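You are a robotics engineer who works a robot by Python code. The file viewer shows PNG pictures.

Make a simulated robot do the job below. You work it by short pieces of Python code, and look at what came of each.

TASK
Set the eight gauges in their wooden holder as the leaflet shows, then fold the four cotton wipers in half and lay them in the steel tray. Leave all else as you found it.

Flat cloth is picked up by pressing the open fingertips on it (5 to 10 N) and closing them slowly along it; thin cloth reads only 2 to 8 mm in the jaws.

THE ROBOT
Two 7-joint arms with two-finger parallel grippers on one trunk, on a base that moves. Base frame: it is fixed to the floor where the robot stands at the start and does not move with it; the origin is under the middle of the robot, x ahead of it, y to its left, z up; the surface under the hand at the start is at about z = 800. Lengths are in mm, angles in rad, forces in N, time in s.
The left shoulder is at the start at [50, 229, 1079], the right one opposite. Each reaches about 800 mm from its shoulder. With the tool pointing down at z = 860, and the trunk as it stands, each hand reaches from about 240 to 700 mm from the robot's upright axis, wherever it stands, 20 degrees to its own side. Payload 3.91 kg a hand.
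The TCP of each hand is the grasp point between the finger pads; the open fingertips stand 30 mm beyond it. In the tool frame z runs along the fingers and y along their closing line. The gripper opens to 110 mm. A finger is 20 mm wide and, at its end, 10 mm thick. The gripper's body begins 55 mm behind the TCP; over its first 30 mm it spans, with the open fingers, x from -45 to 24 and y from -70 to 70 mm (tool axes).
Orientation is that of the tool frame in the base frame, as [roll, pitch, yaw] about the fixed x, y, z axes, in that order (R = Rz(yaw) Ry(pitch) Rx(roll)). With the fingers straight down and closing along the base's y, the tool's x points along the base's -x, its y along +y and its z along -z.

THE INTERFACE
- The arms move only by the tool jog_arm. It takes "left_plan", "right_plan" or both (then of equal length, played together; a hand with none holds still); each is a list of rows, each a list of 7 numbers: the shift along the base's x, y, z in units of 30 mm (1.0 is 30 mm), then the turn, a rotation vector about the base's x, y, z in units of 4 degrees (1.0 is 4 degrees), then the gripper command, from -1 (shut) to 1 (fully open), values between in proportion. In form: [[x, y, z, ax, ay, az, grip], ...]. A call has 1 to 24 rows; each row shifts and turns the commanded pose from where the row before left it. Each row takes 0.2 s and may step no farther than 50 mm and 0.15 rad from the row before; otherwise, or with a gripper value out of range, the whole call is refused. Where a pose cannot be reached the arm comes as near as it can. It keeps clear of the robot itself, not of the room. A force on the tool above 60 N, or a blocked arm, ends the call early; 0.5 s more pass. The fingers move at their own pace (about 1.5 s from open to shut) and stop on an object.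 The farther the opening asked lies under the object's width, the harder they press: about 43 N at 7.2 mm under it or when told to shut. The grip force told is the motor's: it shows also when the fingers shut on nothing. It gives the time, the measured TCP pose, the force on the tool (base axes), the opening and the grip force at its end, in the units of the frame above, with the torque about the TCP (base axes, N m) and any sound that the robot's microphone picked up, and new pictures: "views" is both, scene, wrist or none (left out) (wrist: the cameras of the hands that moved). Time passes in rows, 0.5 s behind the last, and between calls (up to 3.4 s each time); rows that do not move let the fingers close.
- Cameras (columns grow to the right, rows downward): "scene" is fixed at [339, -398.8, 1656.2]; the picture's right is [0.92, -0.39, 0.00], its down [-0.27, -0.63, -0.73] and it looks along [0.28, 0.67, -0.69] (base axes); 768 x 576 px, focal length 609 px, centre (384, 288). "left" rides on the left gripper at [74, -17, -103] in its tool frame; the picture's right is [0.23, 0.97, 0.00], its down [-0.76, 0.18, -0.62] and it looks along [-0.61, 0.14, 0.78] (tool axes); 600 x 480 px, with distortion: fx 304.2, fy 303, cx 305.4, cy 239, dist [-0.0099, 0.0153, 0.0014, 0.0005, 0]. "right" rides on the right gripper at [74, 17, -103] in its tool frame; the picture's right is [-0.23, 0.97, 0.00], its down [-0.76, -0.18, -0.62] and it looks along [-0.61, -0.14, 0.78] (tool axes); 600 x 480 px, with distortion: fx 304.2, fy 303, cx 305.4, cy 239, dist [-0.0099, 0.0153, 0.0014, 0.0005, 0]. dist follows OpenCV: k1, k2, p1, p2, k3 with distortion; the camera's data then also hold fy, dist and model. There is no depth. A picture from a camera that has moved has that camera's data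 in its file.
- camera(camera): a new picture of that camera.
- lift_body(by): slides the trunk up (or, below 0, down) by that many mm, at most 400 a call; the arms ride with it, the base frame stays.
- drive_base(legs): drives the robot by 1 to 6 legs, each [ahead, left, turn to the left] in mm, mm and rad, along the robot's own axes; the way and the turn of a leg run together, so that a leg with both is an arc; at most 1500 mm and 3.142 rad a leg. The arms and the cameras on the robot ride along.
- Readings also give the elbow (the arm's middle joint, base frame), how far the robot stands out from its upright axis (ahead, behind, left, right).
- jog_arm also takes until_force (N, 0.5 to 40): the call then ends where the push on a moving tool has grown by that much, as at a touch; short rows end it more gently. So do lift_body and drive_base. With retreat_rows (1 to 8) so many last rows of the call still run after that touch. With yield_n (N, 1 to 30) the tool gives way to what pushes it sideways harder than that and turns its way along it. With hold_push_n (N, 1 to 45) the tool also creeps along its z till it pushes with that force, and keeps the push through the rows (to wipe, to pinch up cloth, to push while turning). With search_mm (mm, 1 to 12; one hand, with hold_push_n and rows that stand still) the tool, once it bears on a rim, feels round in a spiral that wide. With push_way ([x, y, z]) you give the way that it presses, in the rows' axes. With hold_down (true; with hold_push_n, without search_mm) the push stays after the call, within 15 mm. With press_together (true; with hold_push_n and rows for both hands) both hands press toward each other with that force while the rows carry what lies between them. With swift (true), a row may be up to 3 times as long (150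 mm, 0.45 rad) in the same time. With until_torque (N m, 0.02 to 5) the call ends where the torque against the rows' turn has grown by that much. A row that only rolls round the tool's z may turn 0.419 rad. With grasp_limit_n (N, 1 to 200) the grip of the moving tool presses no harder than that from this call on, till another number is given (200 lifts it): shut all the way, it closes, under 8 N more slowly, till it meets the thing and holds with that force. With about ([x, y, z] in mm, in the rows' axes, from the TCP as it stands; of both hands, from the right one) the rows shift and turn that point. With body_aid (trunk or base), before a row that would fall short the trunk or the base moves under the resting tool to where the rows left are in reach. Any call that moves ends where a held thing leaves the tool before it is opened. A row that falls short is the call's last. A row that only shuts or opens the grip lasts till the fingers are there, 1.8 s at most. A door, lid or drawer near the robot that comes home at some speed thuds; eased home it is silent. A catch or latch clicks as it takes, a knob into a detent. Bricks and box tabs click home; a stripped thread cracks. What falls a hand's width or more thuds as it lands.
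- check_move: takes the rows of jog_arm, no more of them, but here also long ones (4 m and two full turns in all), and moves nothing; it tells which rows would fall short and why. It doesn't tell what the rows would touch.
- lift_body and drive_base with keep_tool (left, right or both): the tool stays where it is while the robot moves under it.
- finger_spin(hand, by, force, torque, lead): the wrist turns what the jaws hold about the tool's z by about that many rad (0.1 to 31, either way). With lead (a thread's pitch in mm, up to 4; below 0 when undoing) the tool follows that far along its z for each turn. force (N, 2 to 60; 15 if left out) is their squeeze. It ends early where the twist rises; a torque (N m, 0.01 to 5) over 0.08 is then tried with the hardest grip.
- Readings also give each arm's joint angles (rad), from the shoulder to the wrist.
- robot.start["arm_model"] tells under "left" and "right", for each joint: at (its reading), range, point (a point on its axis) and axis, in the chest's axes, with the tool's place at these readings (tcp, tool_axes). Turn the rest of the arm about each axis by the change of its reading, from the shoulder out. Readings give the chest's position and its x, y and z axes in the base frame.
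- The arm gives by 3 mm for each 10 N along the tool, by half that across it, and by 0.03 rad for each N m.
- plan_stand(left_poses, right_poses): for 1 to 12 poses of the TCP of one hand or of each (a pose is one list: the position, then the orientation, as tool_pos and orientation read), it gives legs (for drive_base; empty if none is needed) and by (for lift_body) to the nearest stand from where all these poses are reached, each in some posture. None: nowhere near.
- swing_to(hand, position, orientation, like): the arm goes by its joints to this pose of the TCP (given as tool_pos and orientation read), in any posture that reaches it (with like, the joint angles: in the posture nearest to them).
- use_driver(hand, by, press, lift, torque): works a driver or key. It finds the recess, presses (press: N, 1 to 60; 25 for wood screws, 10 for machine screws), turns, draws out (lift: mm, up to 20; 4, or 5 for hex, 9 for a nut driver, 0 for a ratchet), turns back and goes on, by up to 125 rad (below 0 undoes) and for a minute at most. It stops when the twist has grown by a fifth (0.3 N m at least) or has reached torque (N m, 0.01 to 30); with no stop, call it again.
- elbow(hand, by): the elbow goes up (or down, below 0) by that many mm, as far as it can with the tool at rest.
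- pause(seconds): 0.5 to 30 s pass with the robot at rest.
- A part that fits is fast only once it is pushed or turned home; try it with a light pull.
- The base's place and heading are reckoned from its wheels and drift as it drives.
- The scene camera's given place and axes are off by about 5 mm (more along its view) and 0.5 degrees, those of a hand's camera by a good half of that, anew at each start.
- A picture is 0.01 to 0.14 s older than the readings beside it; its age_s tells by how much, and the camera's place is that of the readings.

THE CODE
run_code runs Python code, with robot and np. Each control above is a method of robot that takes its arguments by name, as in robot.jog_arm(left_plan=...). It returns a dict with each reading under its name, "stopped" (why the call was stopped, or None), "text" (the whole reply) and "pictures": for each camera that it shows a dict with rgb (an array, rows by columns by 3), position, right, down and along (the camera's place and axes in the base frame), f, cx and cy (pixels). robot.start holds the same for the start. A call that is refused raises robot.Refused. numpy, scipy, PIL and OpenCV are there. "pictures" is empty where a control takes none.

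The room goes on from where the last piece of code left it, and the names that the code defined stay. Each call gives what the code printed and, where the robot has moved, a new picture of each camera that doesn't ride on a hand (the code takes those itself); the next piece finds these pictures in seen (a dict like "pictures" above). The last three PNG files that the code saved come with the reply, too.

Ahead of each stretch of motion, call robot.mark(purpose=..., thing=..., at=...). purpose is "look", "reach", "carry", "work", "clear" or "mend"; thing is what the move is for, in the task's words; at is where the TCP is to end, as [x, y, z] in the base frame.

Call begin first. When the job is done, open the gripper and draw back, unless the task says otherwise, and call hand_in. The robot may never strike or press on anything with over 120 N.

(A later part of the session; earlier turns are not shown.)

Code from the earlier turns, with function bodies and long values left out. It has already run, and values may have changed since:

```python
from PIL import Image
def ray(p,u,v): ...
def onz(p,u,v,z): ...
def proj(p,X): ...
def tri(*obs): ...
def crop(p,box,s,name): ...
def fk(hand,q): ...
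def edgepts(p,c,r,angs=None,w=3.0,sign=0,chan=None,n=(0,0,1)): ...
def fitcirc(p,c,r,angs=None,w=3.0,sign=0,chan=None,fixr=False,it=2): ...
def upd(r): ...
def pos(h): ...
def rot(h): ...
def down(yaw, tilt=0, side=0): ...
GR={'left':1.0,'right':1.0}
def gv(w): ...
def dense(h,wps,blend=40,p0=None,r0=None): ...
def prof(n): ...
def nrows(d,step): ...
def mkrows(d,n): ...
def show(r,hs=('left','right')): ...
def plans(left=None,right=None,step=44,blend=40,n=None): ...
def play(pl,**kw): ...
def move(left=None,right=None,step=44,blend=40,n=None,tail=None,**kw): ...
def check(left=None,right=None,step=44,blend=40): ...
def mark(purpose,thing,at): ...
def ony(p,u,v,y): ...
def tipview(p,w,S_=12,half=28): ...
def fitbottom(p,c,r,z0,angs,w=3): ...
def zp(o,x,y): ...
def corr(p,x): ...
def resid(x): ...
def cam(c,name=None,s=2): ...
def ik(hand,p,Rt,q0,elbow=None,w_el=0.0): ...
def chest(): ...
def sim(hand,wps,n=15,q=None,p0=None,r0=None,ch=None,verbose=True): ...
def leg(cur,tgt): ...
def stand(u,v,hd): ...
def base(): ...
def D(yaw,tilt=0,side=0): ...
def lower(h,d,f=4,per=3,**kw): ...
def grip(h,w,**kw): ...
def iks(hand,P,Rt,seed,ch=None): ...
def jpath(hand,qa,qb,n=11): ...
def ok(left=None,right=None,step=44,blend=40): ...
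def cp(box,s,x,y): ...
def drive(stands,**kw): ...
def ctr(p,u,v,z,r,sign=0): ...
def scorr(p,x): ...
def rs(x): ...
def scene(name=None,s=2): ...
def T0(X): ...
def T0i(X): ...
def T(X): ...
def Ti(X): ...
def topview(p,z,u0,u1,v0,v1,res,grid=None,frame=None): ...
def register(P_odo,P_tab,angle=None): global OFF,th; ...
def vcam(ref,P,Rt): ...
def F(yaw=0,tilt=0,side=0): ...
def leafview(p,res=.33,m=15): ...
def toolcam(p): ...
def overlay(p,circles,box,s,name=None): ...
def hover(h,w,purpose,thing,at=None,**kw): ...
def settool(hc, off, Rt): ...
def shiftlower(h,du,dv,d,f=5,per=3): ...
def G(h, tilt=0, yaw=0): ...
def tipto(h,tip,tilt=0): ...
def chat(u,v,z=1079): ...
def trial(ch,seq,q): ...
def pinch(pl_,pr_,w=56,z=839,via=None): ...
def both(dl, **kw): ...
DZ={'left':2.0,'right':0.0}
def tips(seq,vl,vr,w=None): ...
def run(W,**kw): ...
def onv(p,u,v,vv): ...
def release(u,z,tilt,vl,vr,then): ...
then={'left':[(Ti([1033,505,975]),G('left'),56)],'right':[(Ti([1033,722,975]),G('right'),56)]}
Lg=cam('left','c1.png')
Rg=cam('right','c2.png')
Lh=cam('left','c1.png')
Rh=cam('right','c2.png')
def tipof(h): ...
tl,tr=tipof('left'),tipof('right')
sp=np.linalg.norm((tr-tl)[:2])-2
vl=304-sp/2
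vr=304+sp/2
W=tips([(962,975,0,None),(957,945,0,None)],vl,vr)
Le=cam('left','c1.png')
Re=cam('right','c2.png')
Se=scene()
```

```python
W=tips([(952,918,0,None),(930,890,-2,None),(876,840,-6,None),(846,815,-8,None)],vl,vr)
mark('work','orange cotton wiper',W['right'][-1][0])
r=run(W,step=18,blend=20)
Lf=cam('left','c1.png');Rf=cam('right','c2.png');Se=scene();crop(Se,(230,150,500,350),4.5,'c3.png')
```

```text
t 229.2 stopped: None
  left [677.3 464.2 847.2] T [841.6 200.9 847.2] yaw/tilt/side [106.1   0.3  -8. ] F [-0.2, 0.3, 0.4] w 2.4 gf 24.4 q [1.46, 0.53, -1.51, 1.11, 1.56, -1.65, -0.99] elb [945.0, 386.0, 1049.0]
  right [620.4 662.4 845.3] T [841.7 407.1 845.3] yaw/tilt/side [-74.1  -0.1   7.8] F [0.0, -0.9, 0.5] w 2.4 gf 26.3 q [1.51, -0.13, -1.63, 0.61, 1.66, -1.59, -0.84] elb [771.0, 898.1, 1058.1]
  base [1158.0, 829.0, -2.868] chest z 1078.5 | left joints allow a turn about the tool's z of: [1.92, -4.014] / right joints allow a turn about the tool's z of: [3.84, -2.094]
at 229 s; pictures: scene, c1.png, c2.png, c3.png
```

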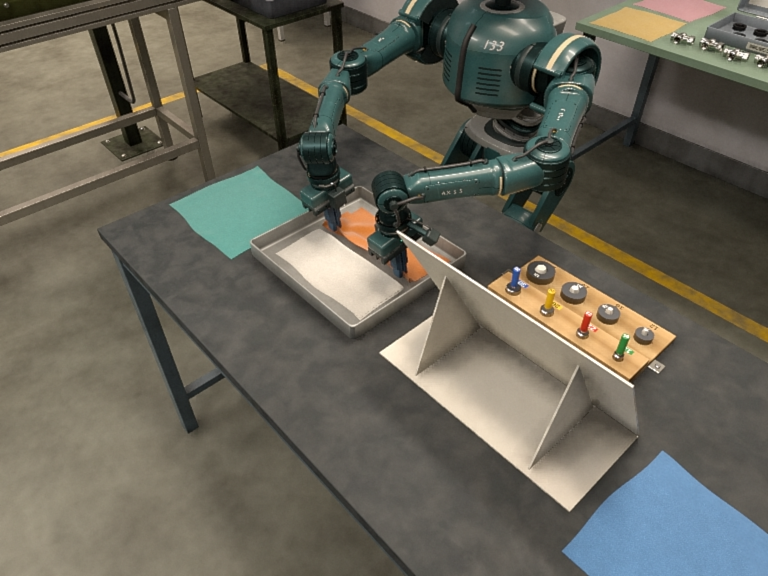

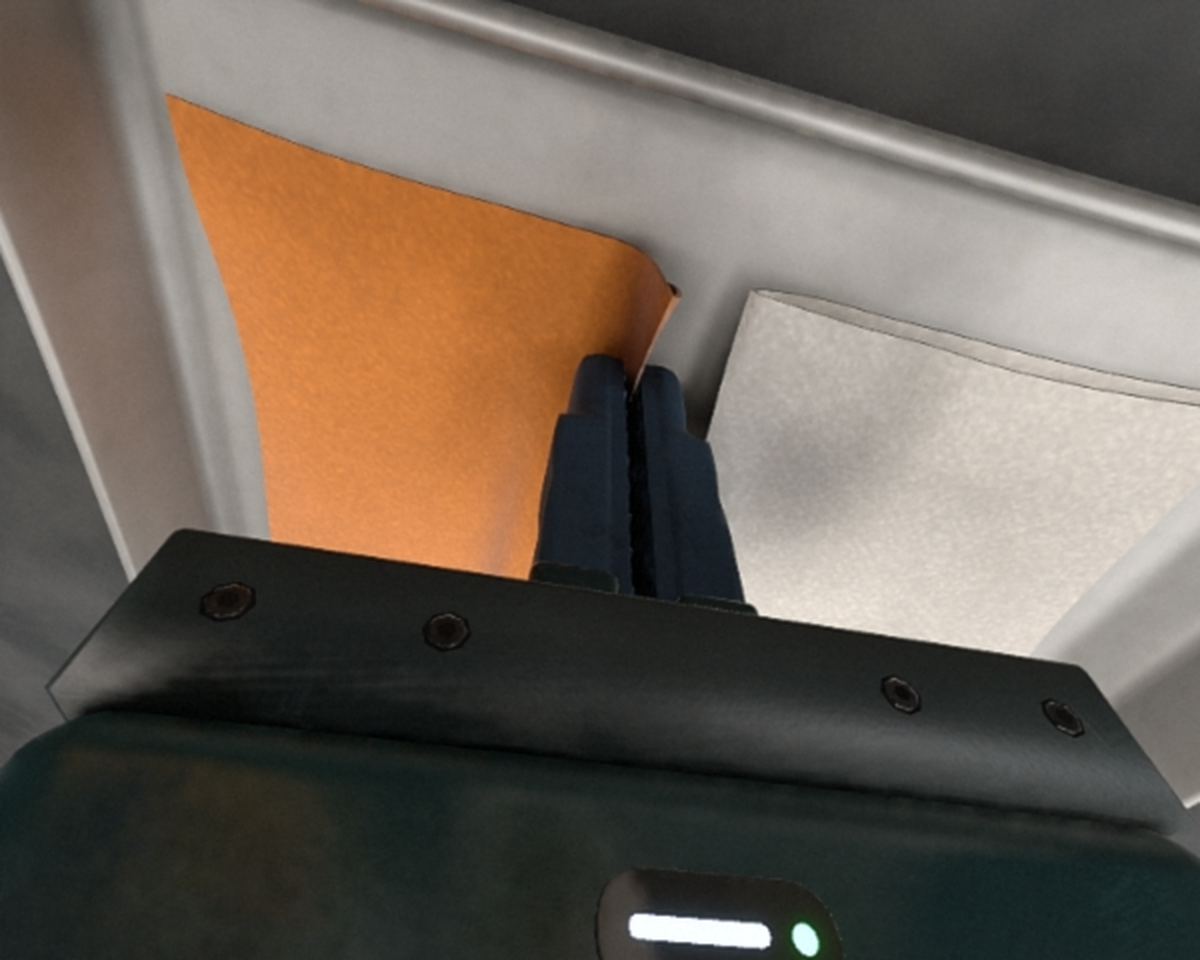

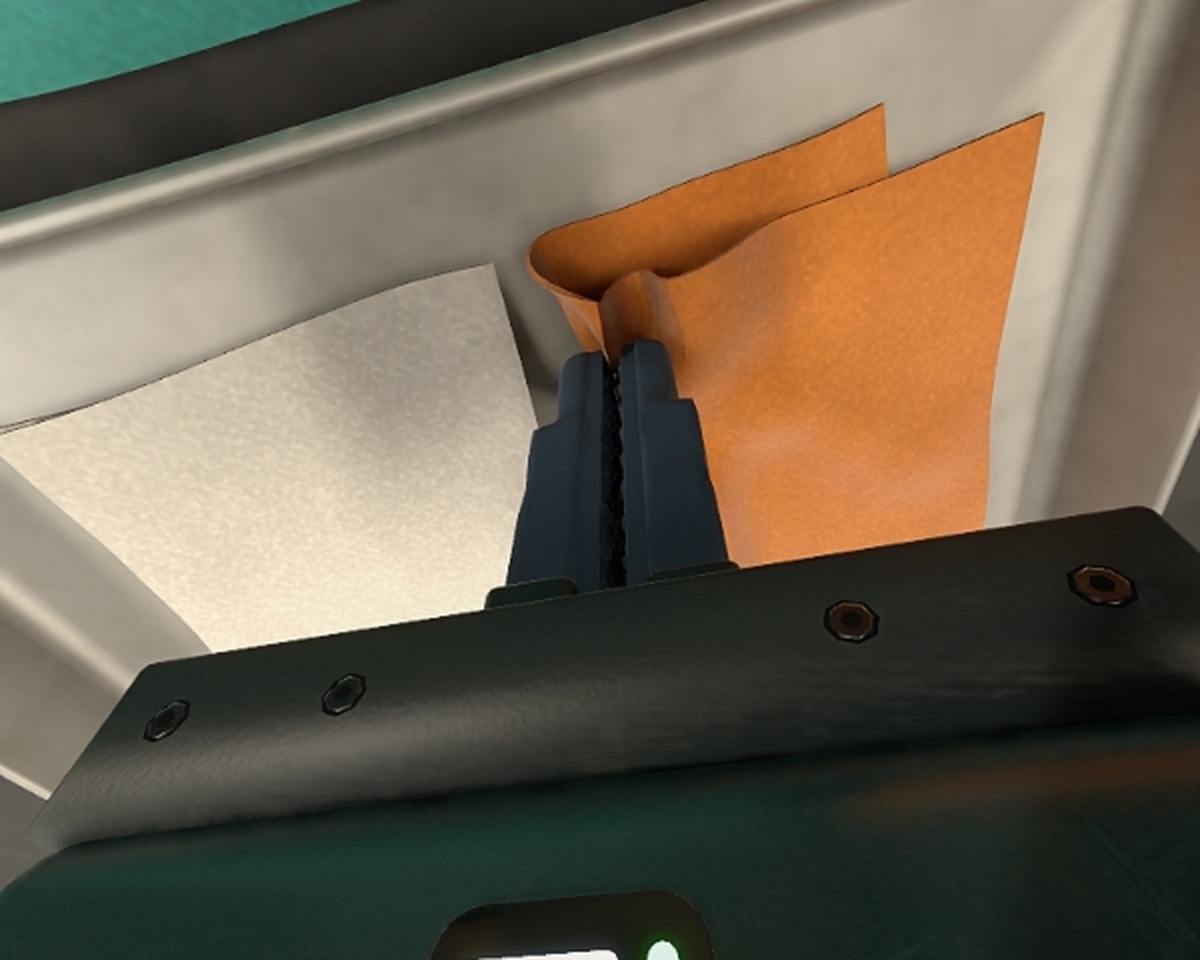

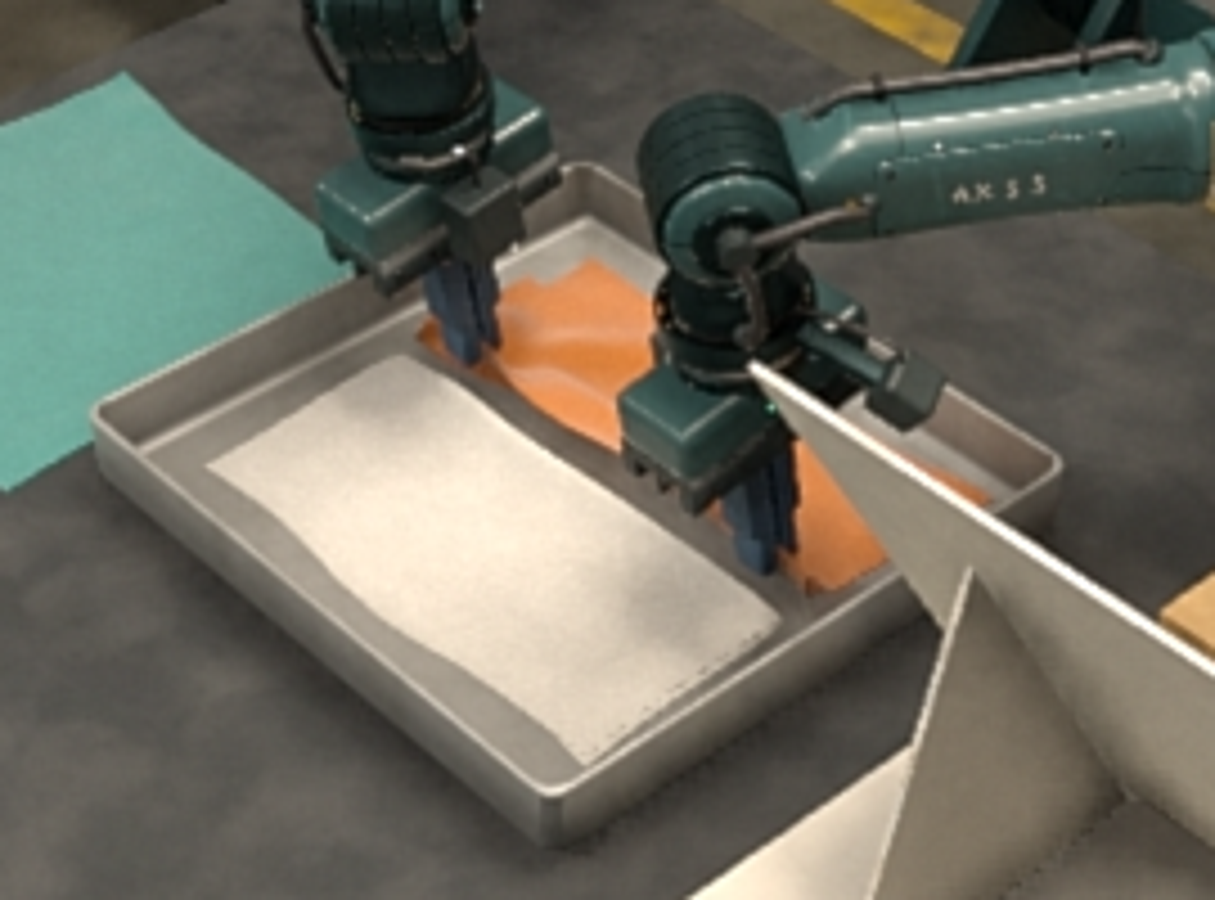

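```python
print('right: bottom corner',T(onz(Rf,441.5,52,806)),'top corner',T(onz(Rf,521.5,57,808)),'loop',T(onz(Rf,264,128,812)),'white',T(onz(Rf,247,132,810)))
print('left: top corner',T(onz(Lf,83,47.5,810)))
print('at pinch R',T(onz(Rh,105.5,151,803)),T(onz(Rh,579,87,803)),'L',T(onz(Lh,36.5,30,805)),T(onz(Lh,524,197.5,805)))
print('hanging R far',[onv(Re,283.3,73,v_) for v_ in (440,445,450)],'near',[onv(Re,322.5,82,v_) for v_ in (432,437,442)])
crop(Lf,(60,30,360,200),4,'c1.png');crop(Le,(280,55,360,195),7,'c2.png');crop(Se if False else scene(),(320,195,470,290),8,'c3.png')
```

```text
right: bottom corner [913.1 448.7 806. ] top corner [946.5 438.3 808. ] loop [834.4 440.9 812. ] white [826.8 440.7 810. ]
left: top corner [957.9 165.  810. ]
at pinch R [956.3 767.5 803. ] [1146.1  748.9  803. ] L [1137.4  475.   805. ] [924.7 495.3 805. ]
hanging R far [array([946.9, 440. , 813. ]), array([950.1, 445. , 845.5]), array([953.3, 450. , 878. ])] near [array([974.1, 432. , 836.6]), array([973.9, 437. , 861.1]), array([973.7, 442. , 885.6])]
at 229 s; pictures: c1.png, c2.png, c3.png
```

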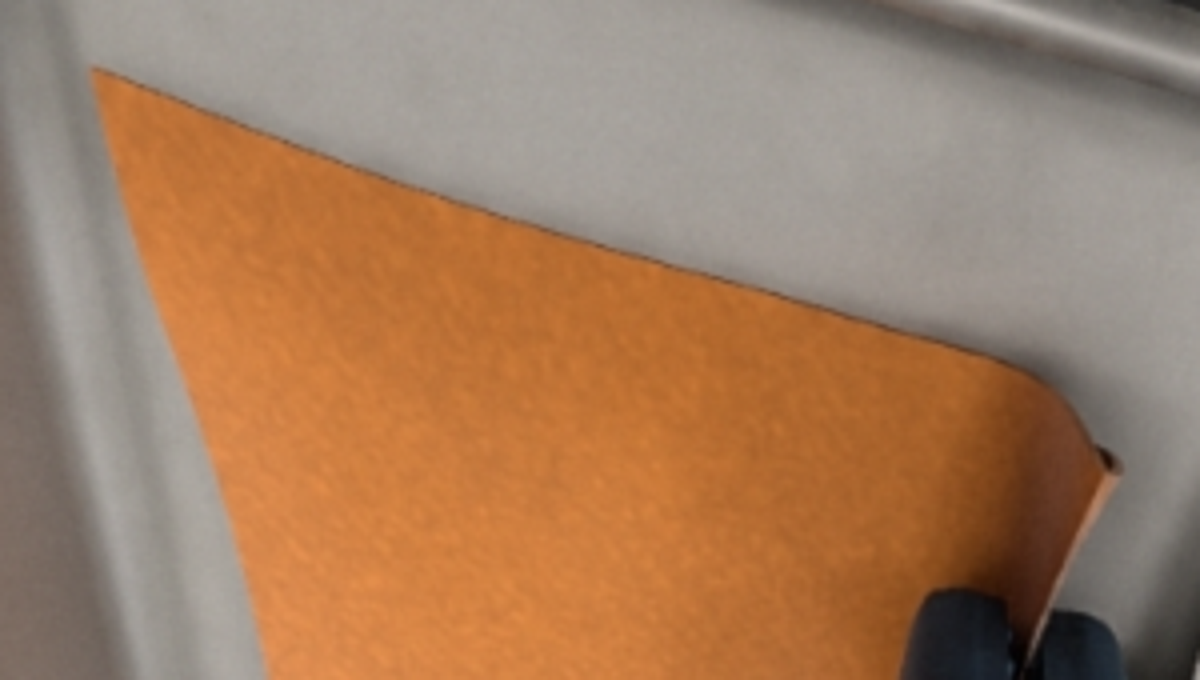

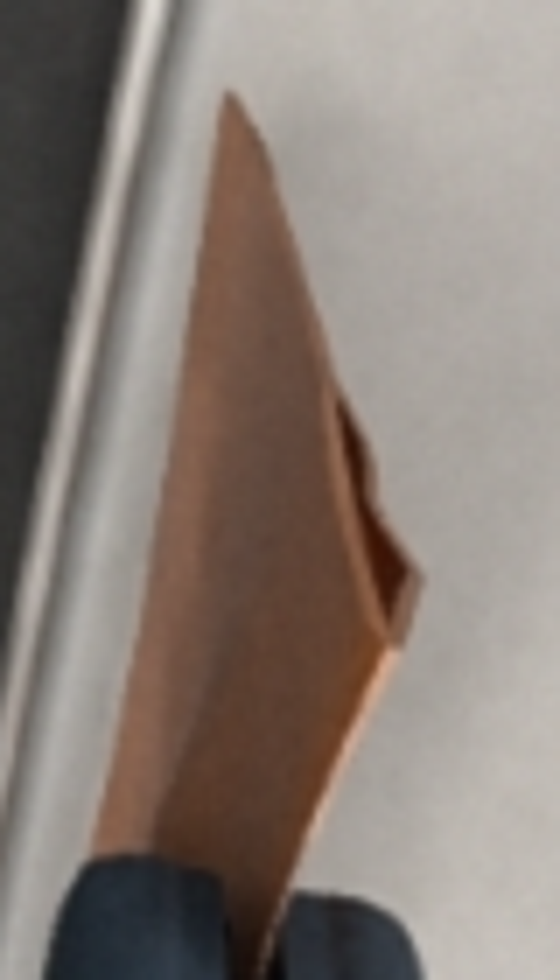

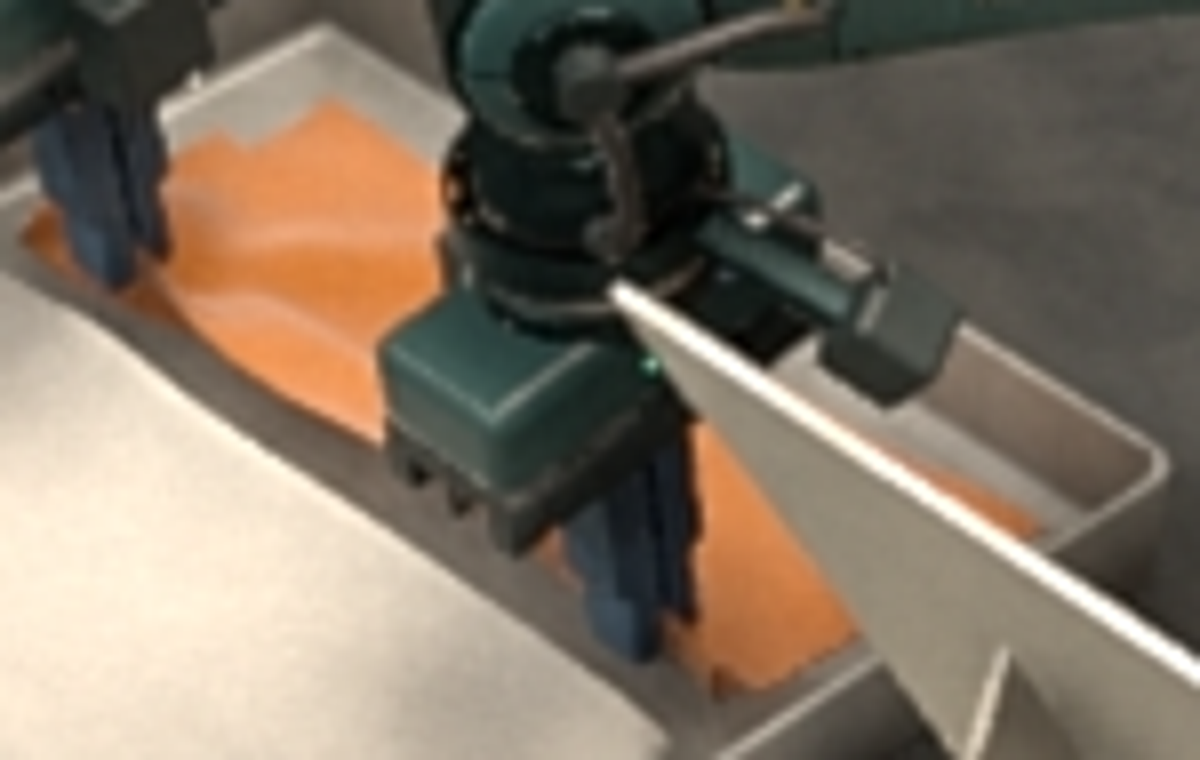

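```python
W=tips([(838,890,15,None),(800,945,40,None)],vl,vr)
mark('mend','orange cotton wiper',W['right'][-1][0])
r=run(W,step=30,blend=40)
Le=cam('left','c1.png');Re=cam('right','c2.png');Se=scene();crop(Se,(230,120,500,350),4.5,'c3.png')
```

```text
t 231.9 stopped: None
  left [656.4 458.  969.9] T [819.9 200.7 969.9] yaw/tilt/side [106.3  -0.   39.9] F [0.1, 0.5, 0.2] w 2.4 gf 24.4 q [1.58, 0.85, -1.47, 1.79, 1.03, -1.28, -0.56] elb [1021.0, 324.0, 1083.0]
  right [598.7 656.5 966.9] T [819.2 407.4 966.9] yaw/tilt/side [-74.   -0.2 -40. ] F [-0.1, -0.4, -0.7] w 2.4 gf 26.7 q [1.81, 0.17, -1.78, 1.46, 1.13, -1.26, -0.17] elb [749.9, 987.0, 1146.9]
  base [1158.0, 829.0, -2.868] chest z 1078.5 | left joints allow a turn about the tool's z of: [2.618, -4.887] / right joints allow a turn about the tool's z of: [4.014, -2.793]
at 233 s; pictures: scene, c1.png, c2.png, c3.png
```

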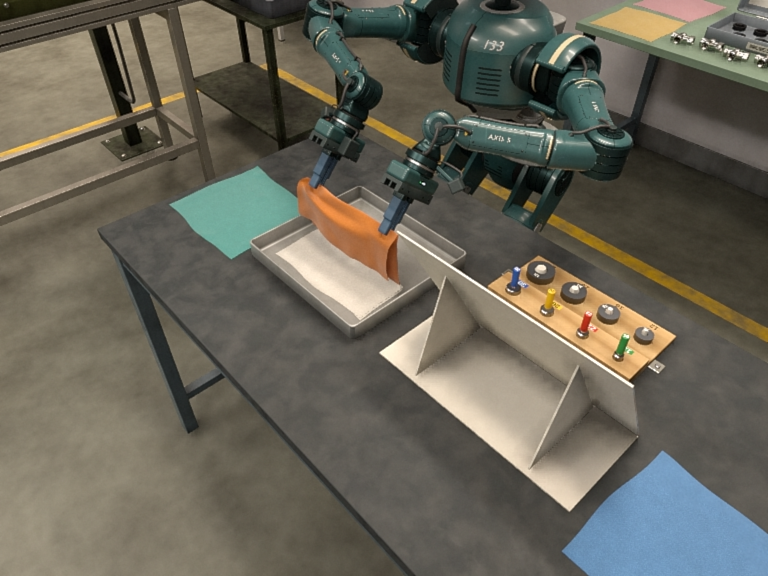

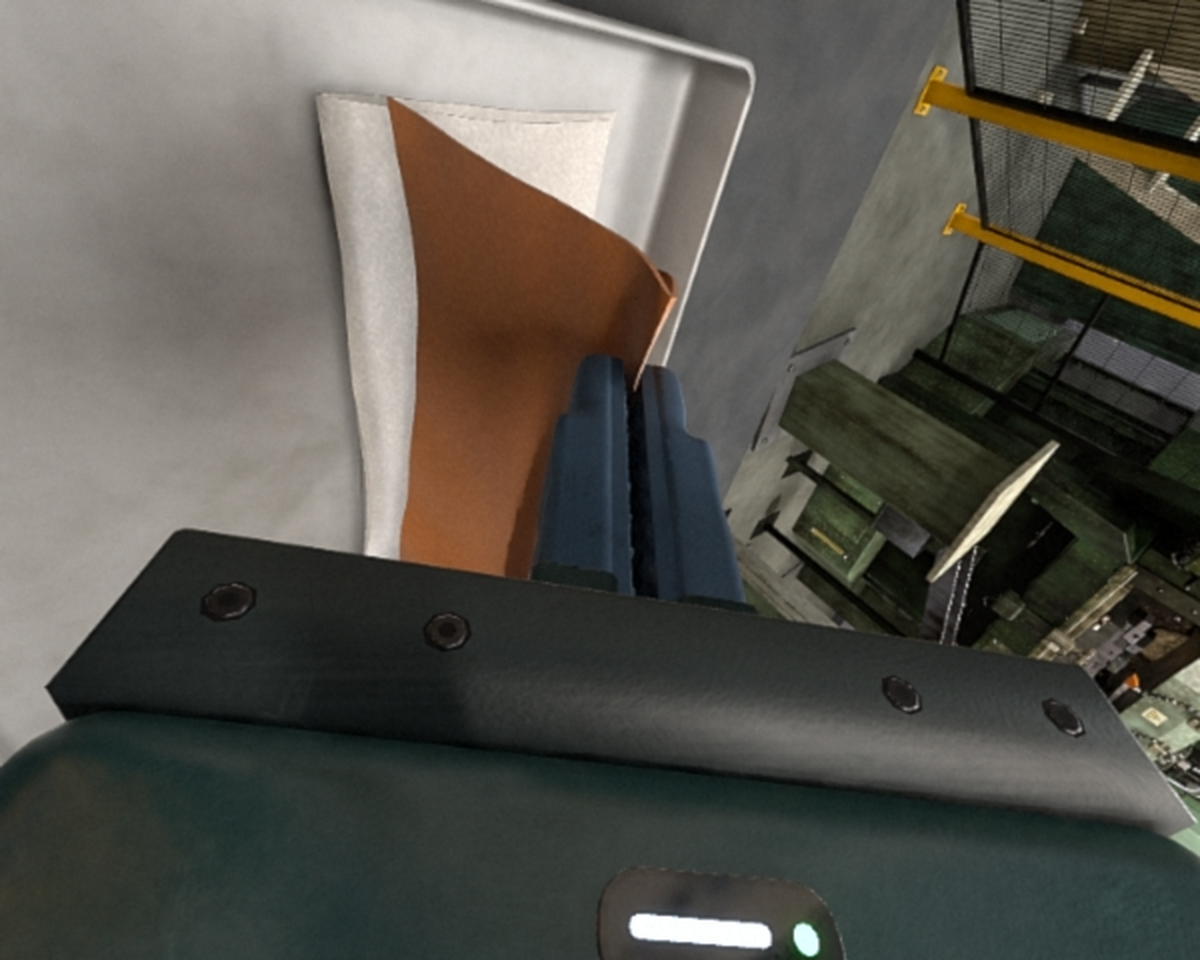

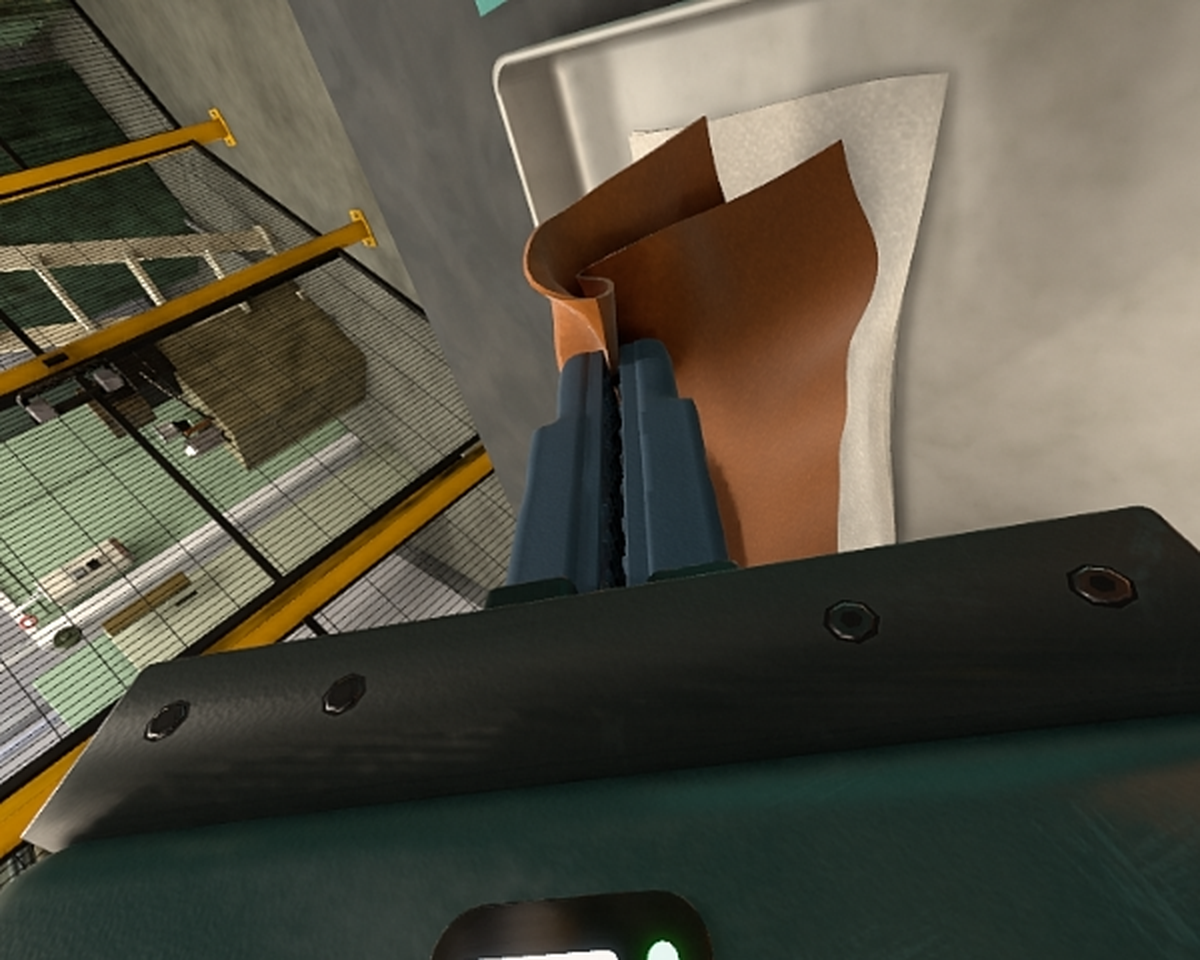

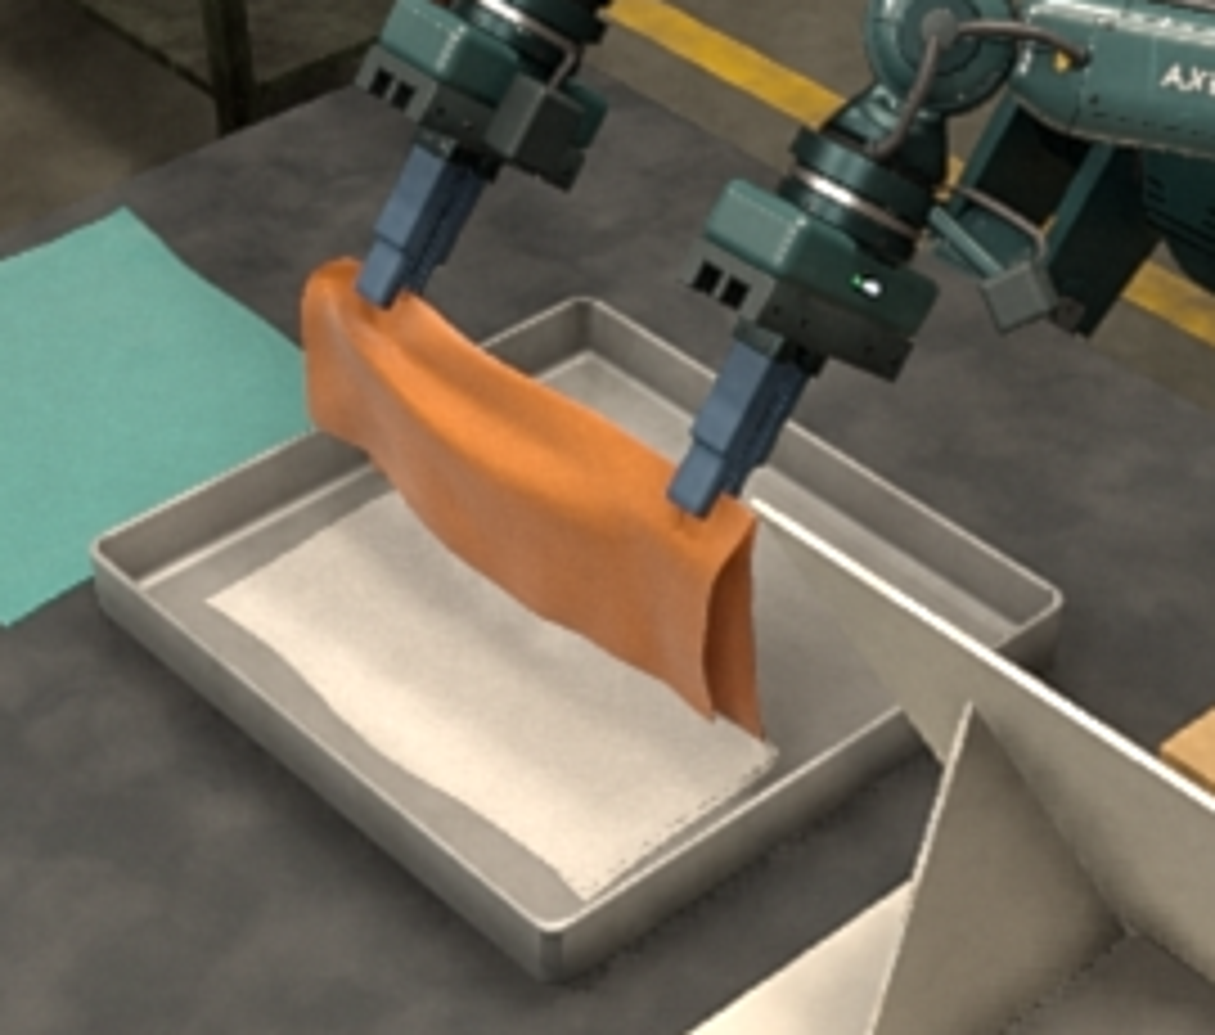

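```python
W=tips([(803,922,40,None),(822,895,40,None),(880,843,40,None),(912,819,40,None)],vl,vr)
mark('work','orange cotton wiper',W['right'][-1][0])
r=run(W,step=18,blend=20)
Lf=cam('left','c1.png');Rf=cam('right','c2.png');Se=scene();crop(Se,(230,150,500,350),4.5,'c3.png')
```

```text
t 236.4 stopped: None
  left [762.9 488.9 843.6] T [930.7 201.  843.6] yaw/tilt/side [105.9  -0.1  39.9] F [0.4, 0.0, -0.1] w 2.4 gf 24.6 q [1.32, 1.04, -1.61, 2.2, 0.63, -1.22, -0.22] elb [1079.9, 302.2, 1033.9]
  right [706.7 686.8 842.6] T [931.4 406.7 842.6] yaw/tilt/side [-74.    0.2 -40. ] F [-0.6, 0.1, -0.5] w 2.4 gf 26.0 q [1.64, 0.18, -1.93, 1.86, 0.82, -1.36, 0.3] elb [741.9, 991.0, 1092.0]
  base [1158.0, 829.0, -2.868] chest z 1078.3 | left joints allow a turn about the tool's z of: [3.316, -4.538] / right joints allow a turn about the tool's z of: [3.84, -3.84]
at 236 s; pictures: scene, c1.png, c2.png, c3.png
```

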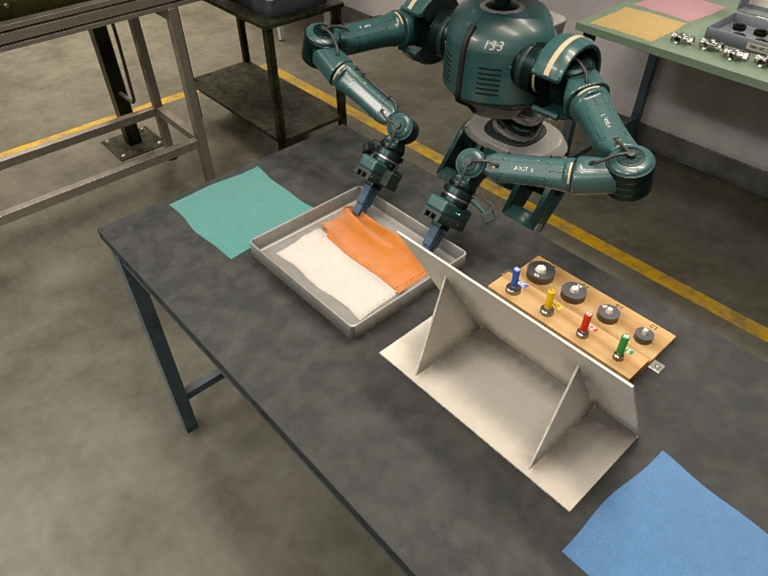

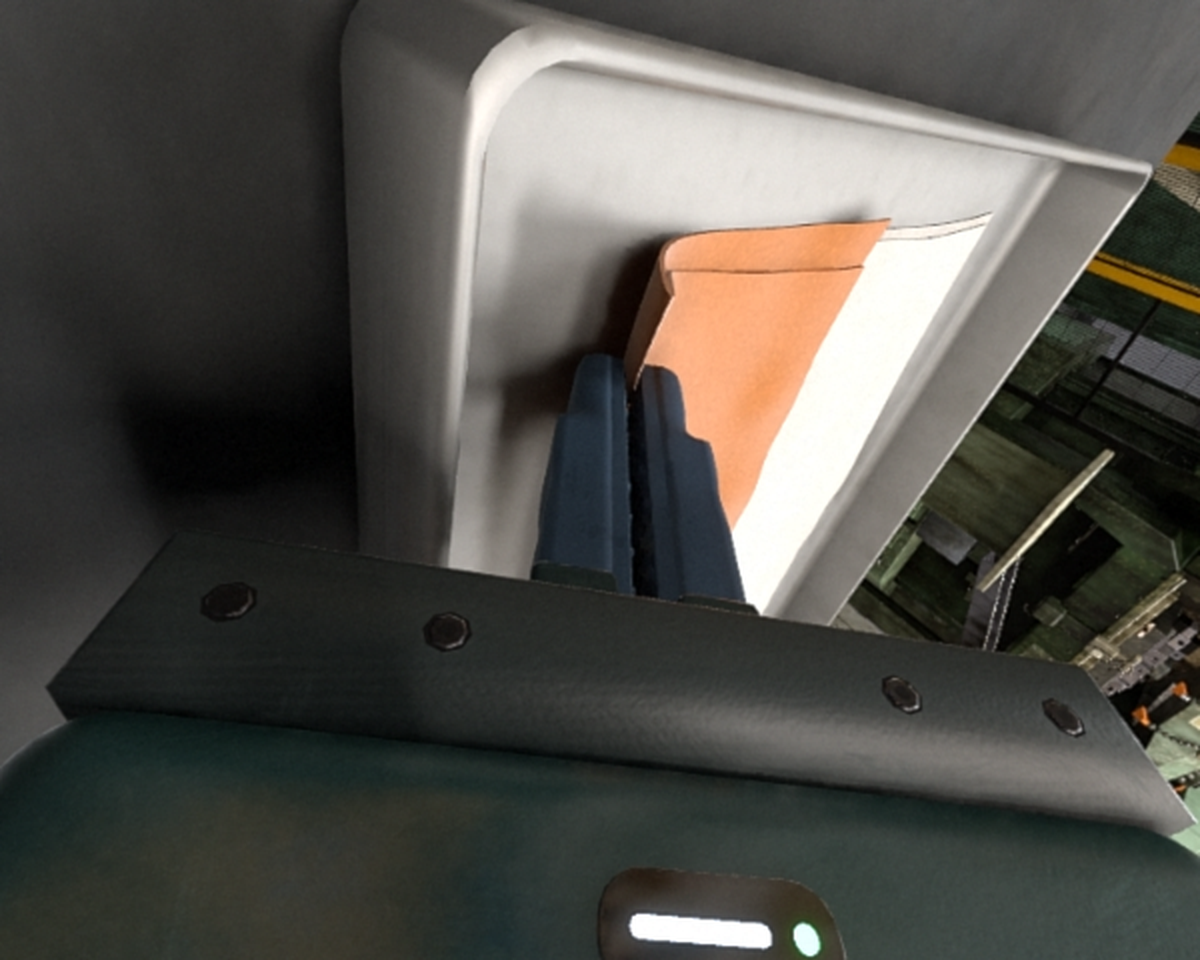

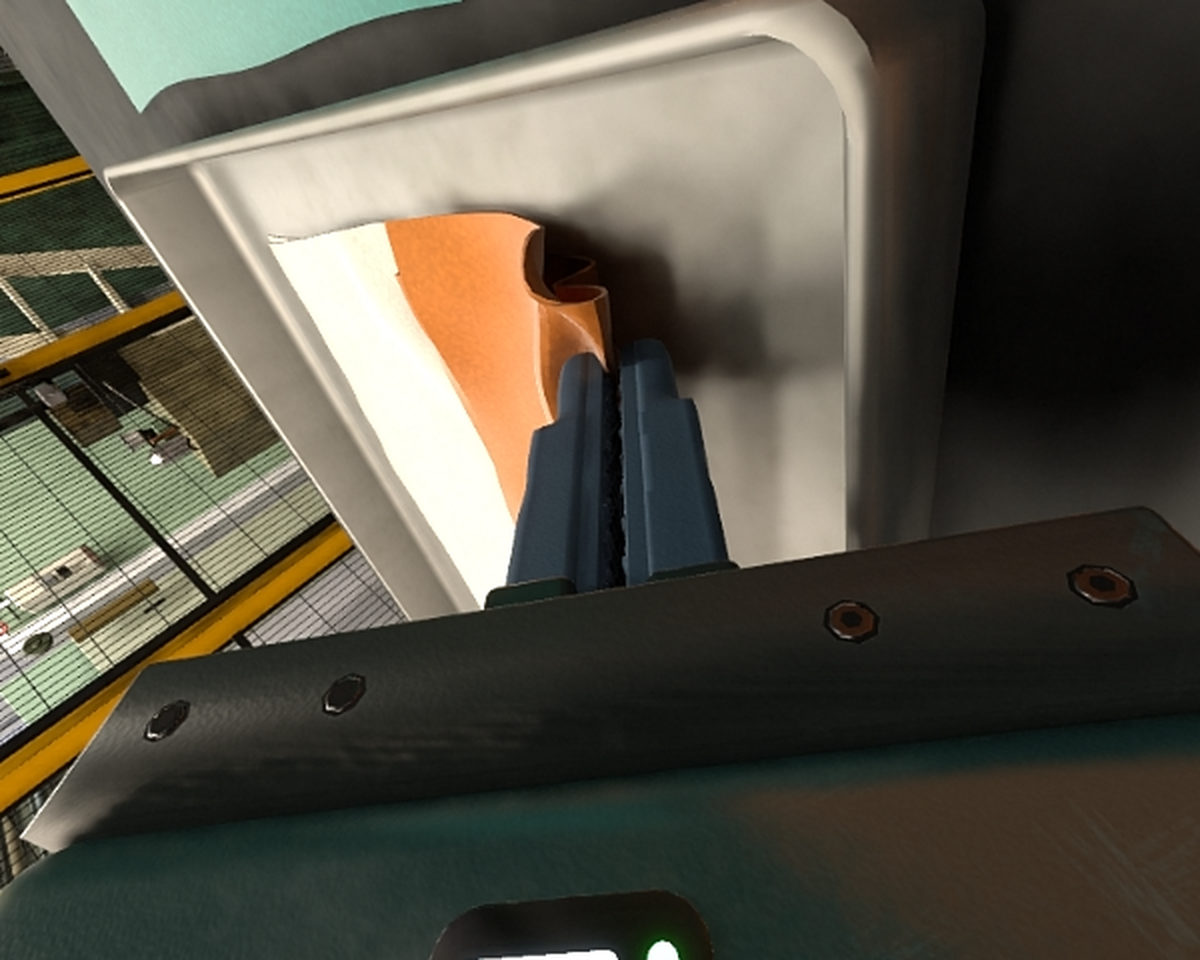

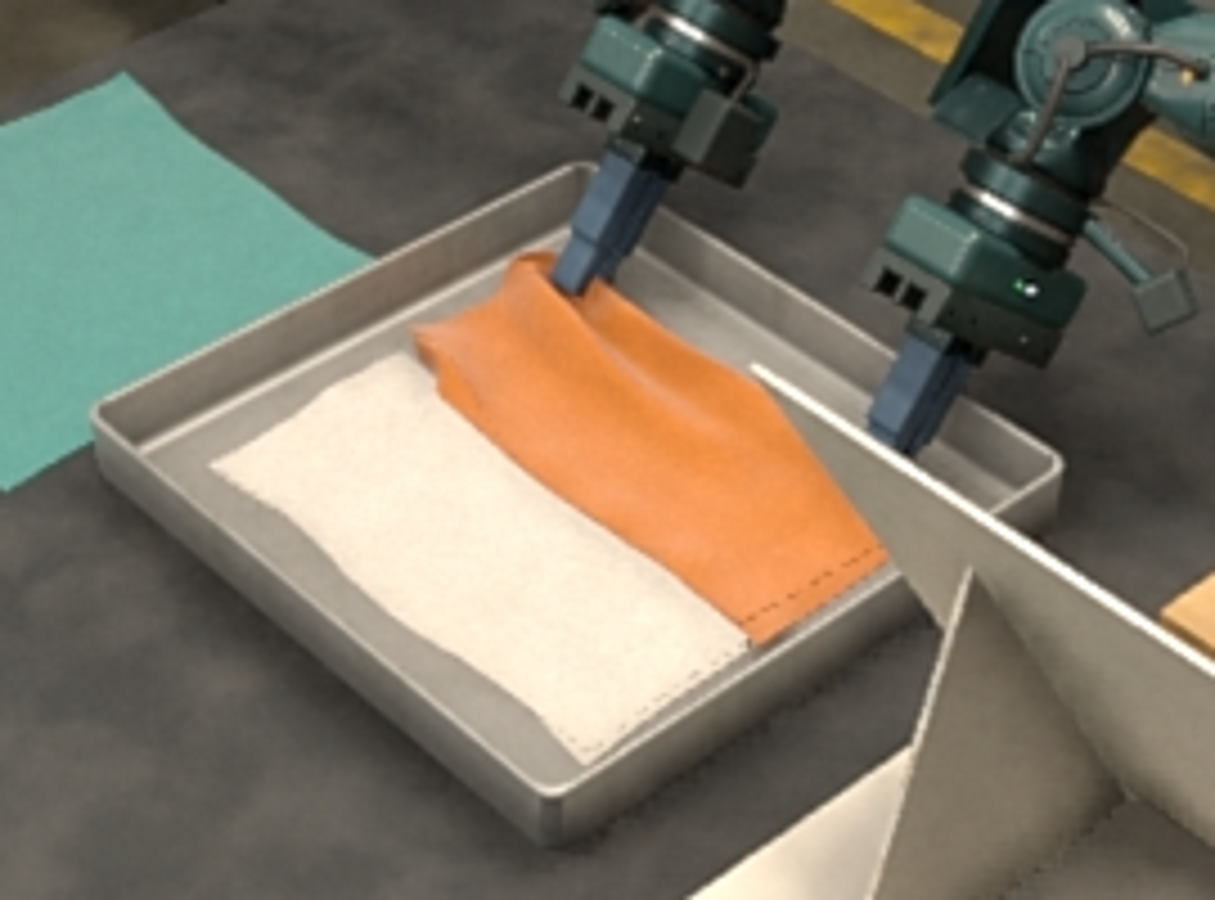

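```python
def release2(ends,then,opening=22,rise=(20,50)):
    # ends: per hand (u,v,z,tilt) of the fingertips as they open
    W={h:[(*tipto(h,[e[0],e[1],e[2]+DZ[h]],e[3]),None)] for h,e in ends.items()}
    pl=plans(W['left'],W['right'],n=3)
    for h in pl: pl[h]+=[[0,0,1/30,0,0,0,gv(x)] for x in(12,opening,opening)]
    sv=dict(GR);GR['left']=GR['right']=gv(opening)
    D_={h:dense(h,[(*tipto(h,[e[0]+rise[0],e[1],e[2]+DZ[h]+rise[1]],e[3]-3),opening+4)]+then[h],40,W[h][0][0]+[0,0,3],W[h][0][1]) for h,e in ends.items()}
    GR.update(sv)
    n=max(nrows(d,40) for d in D_.values())
    for h in D_: pl[h+'_plan']+=mkrows(D_[h],n)
    if len(pl['left_plan'])<=24:
        t=robot.check_move(**{h:[[float(x) for x in row] for row in v] for h,v in pl.items()})['text']
        if 'every row' not in t: print(t);return None
    else: print('unchecked',len(pl['left_plan']))
    return play(pl)
then={'left':[(*tipto('left',[880,480,890],16),10),(*tipto('left',[848,528,850],14),0)],'right':[(*tipto('right',[880,685,890],16),10),(*tipto('right',[846,730,848],14),0)]}
mark('clear','orange cotton wiper',then['right'][-1][0])
r=release2({'left':(915,vl,817,34),'right':(925,vr,817,32)},then)
Lg=cam('left','c1.png');Rg=cam('right','c2.png');Se=scene();crop(Se,(160,130,480,350),4,'c3.png')
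```

```text
t 240.5 stopped: None
  left [600.2 782.4 879.8] T [855.4 528.  879.8] yaw/tilt/side [106.1   0.2  13.8] F [0.4, -0.2, 0.5] w 0.0 gf 18.3 q [1.5, -0.18, -1.5, 0.92, 1.26, -1.48, -0.46] elb [861.9, 588.0, 1060.0]
  right [542.1 976.4 877.4] T [853.2 730.5 877.4] yaw/tilt/side [-73.8   0.2 -13.8] F [-0.5, -0.5, -0.3] w 0.0 gf 19.8 q [1.71, 0.91, -1.83, 1.54, 1.52, -1.23, -0.94] elb [788.9, 1206.9, 1102.0]
  base [1158.0, 829.0, -2.868] chest z 1078.4 | left joints allow a turn about the tool's z of: [2.443, -3.491] / right joints allow a turn about the tool's z of: [3.84, -1.92]
at 240 s; pictures: scene, c1.png, c2.png, c3.png
```

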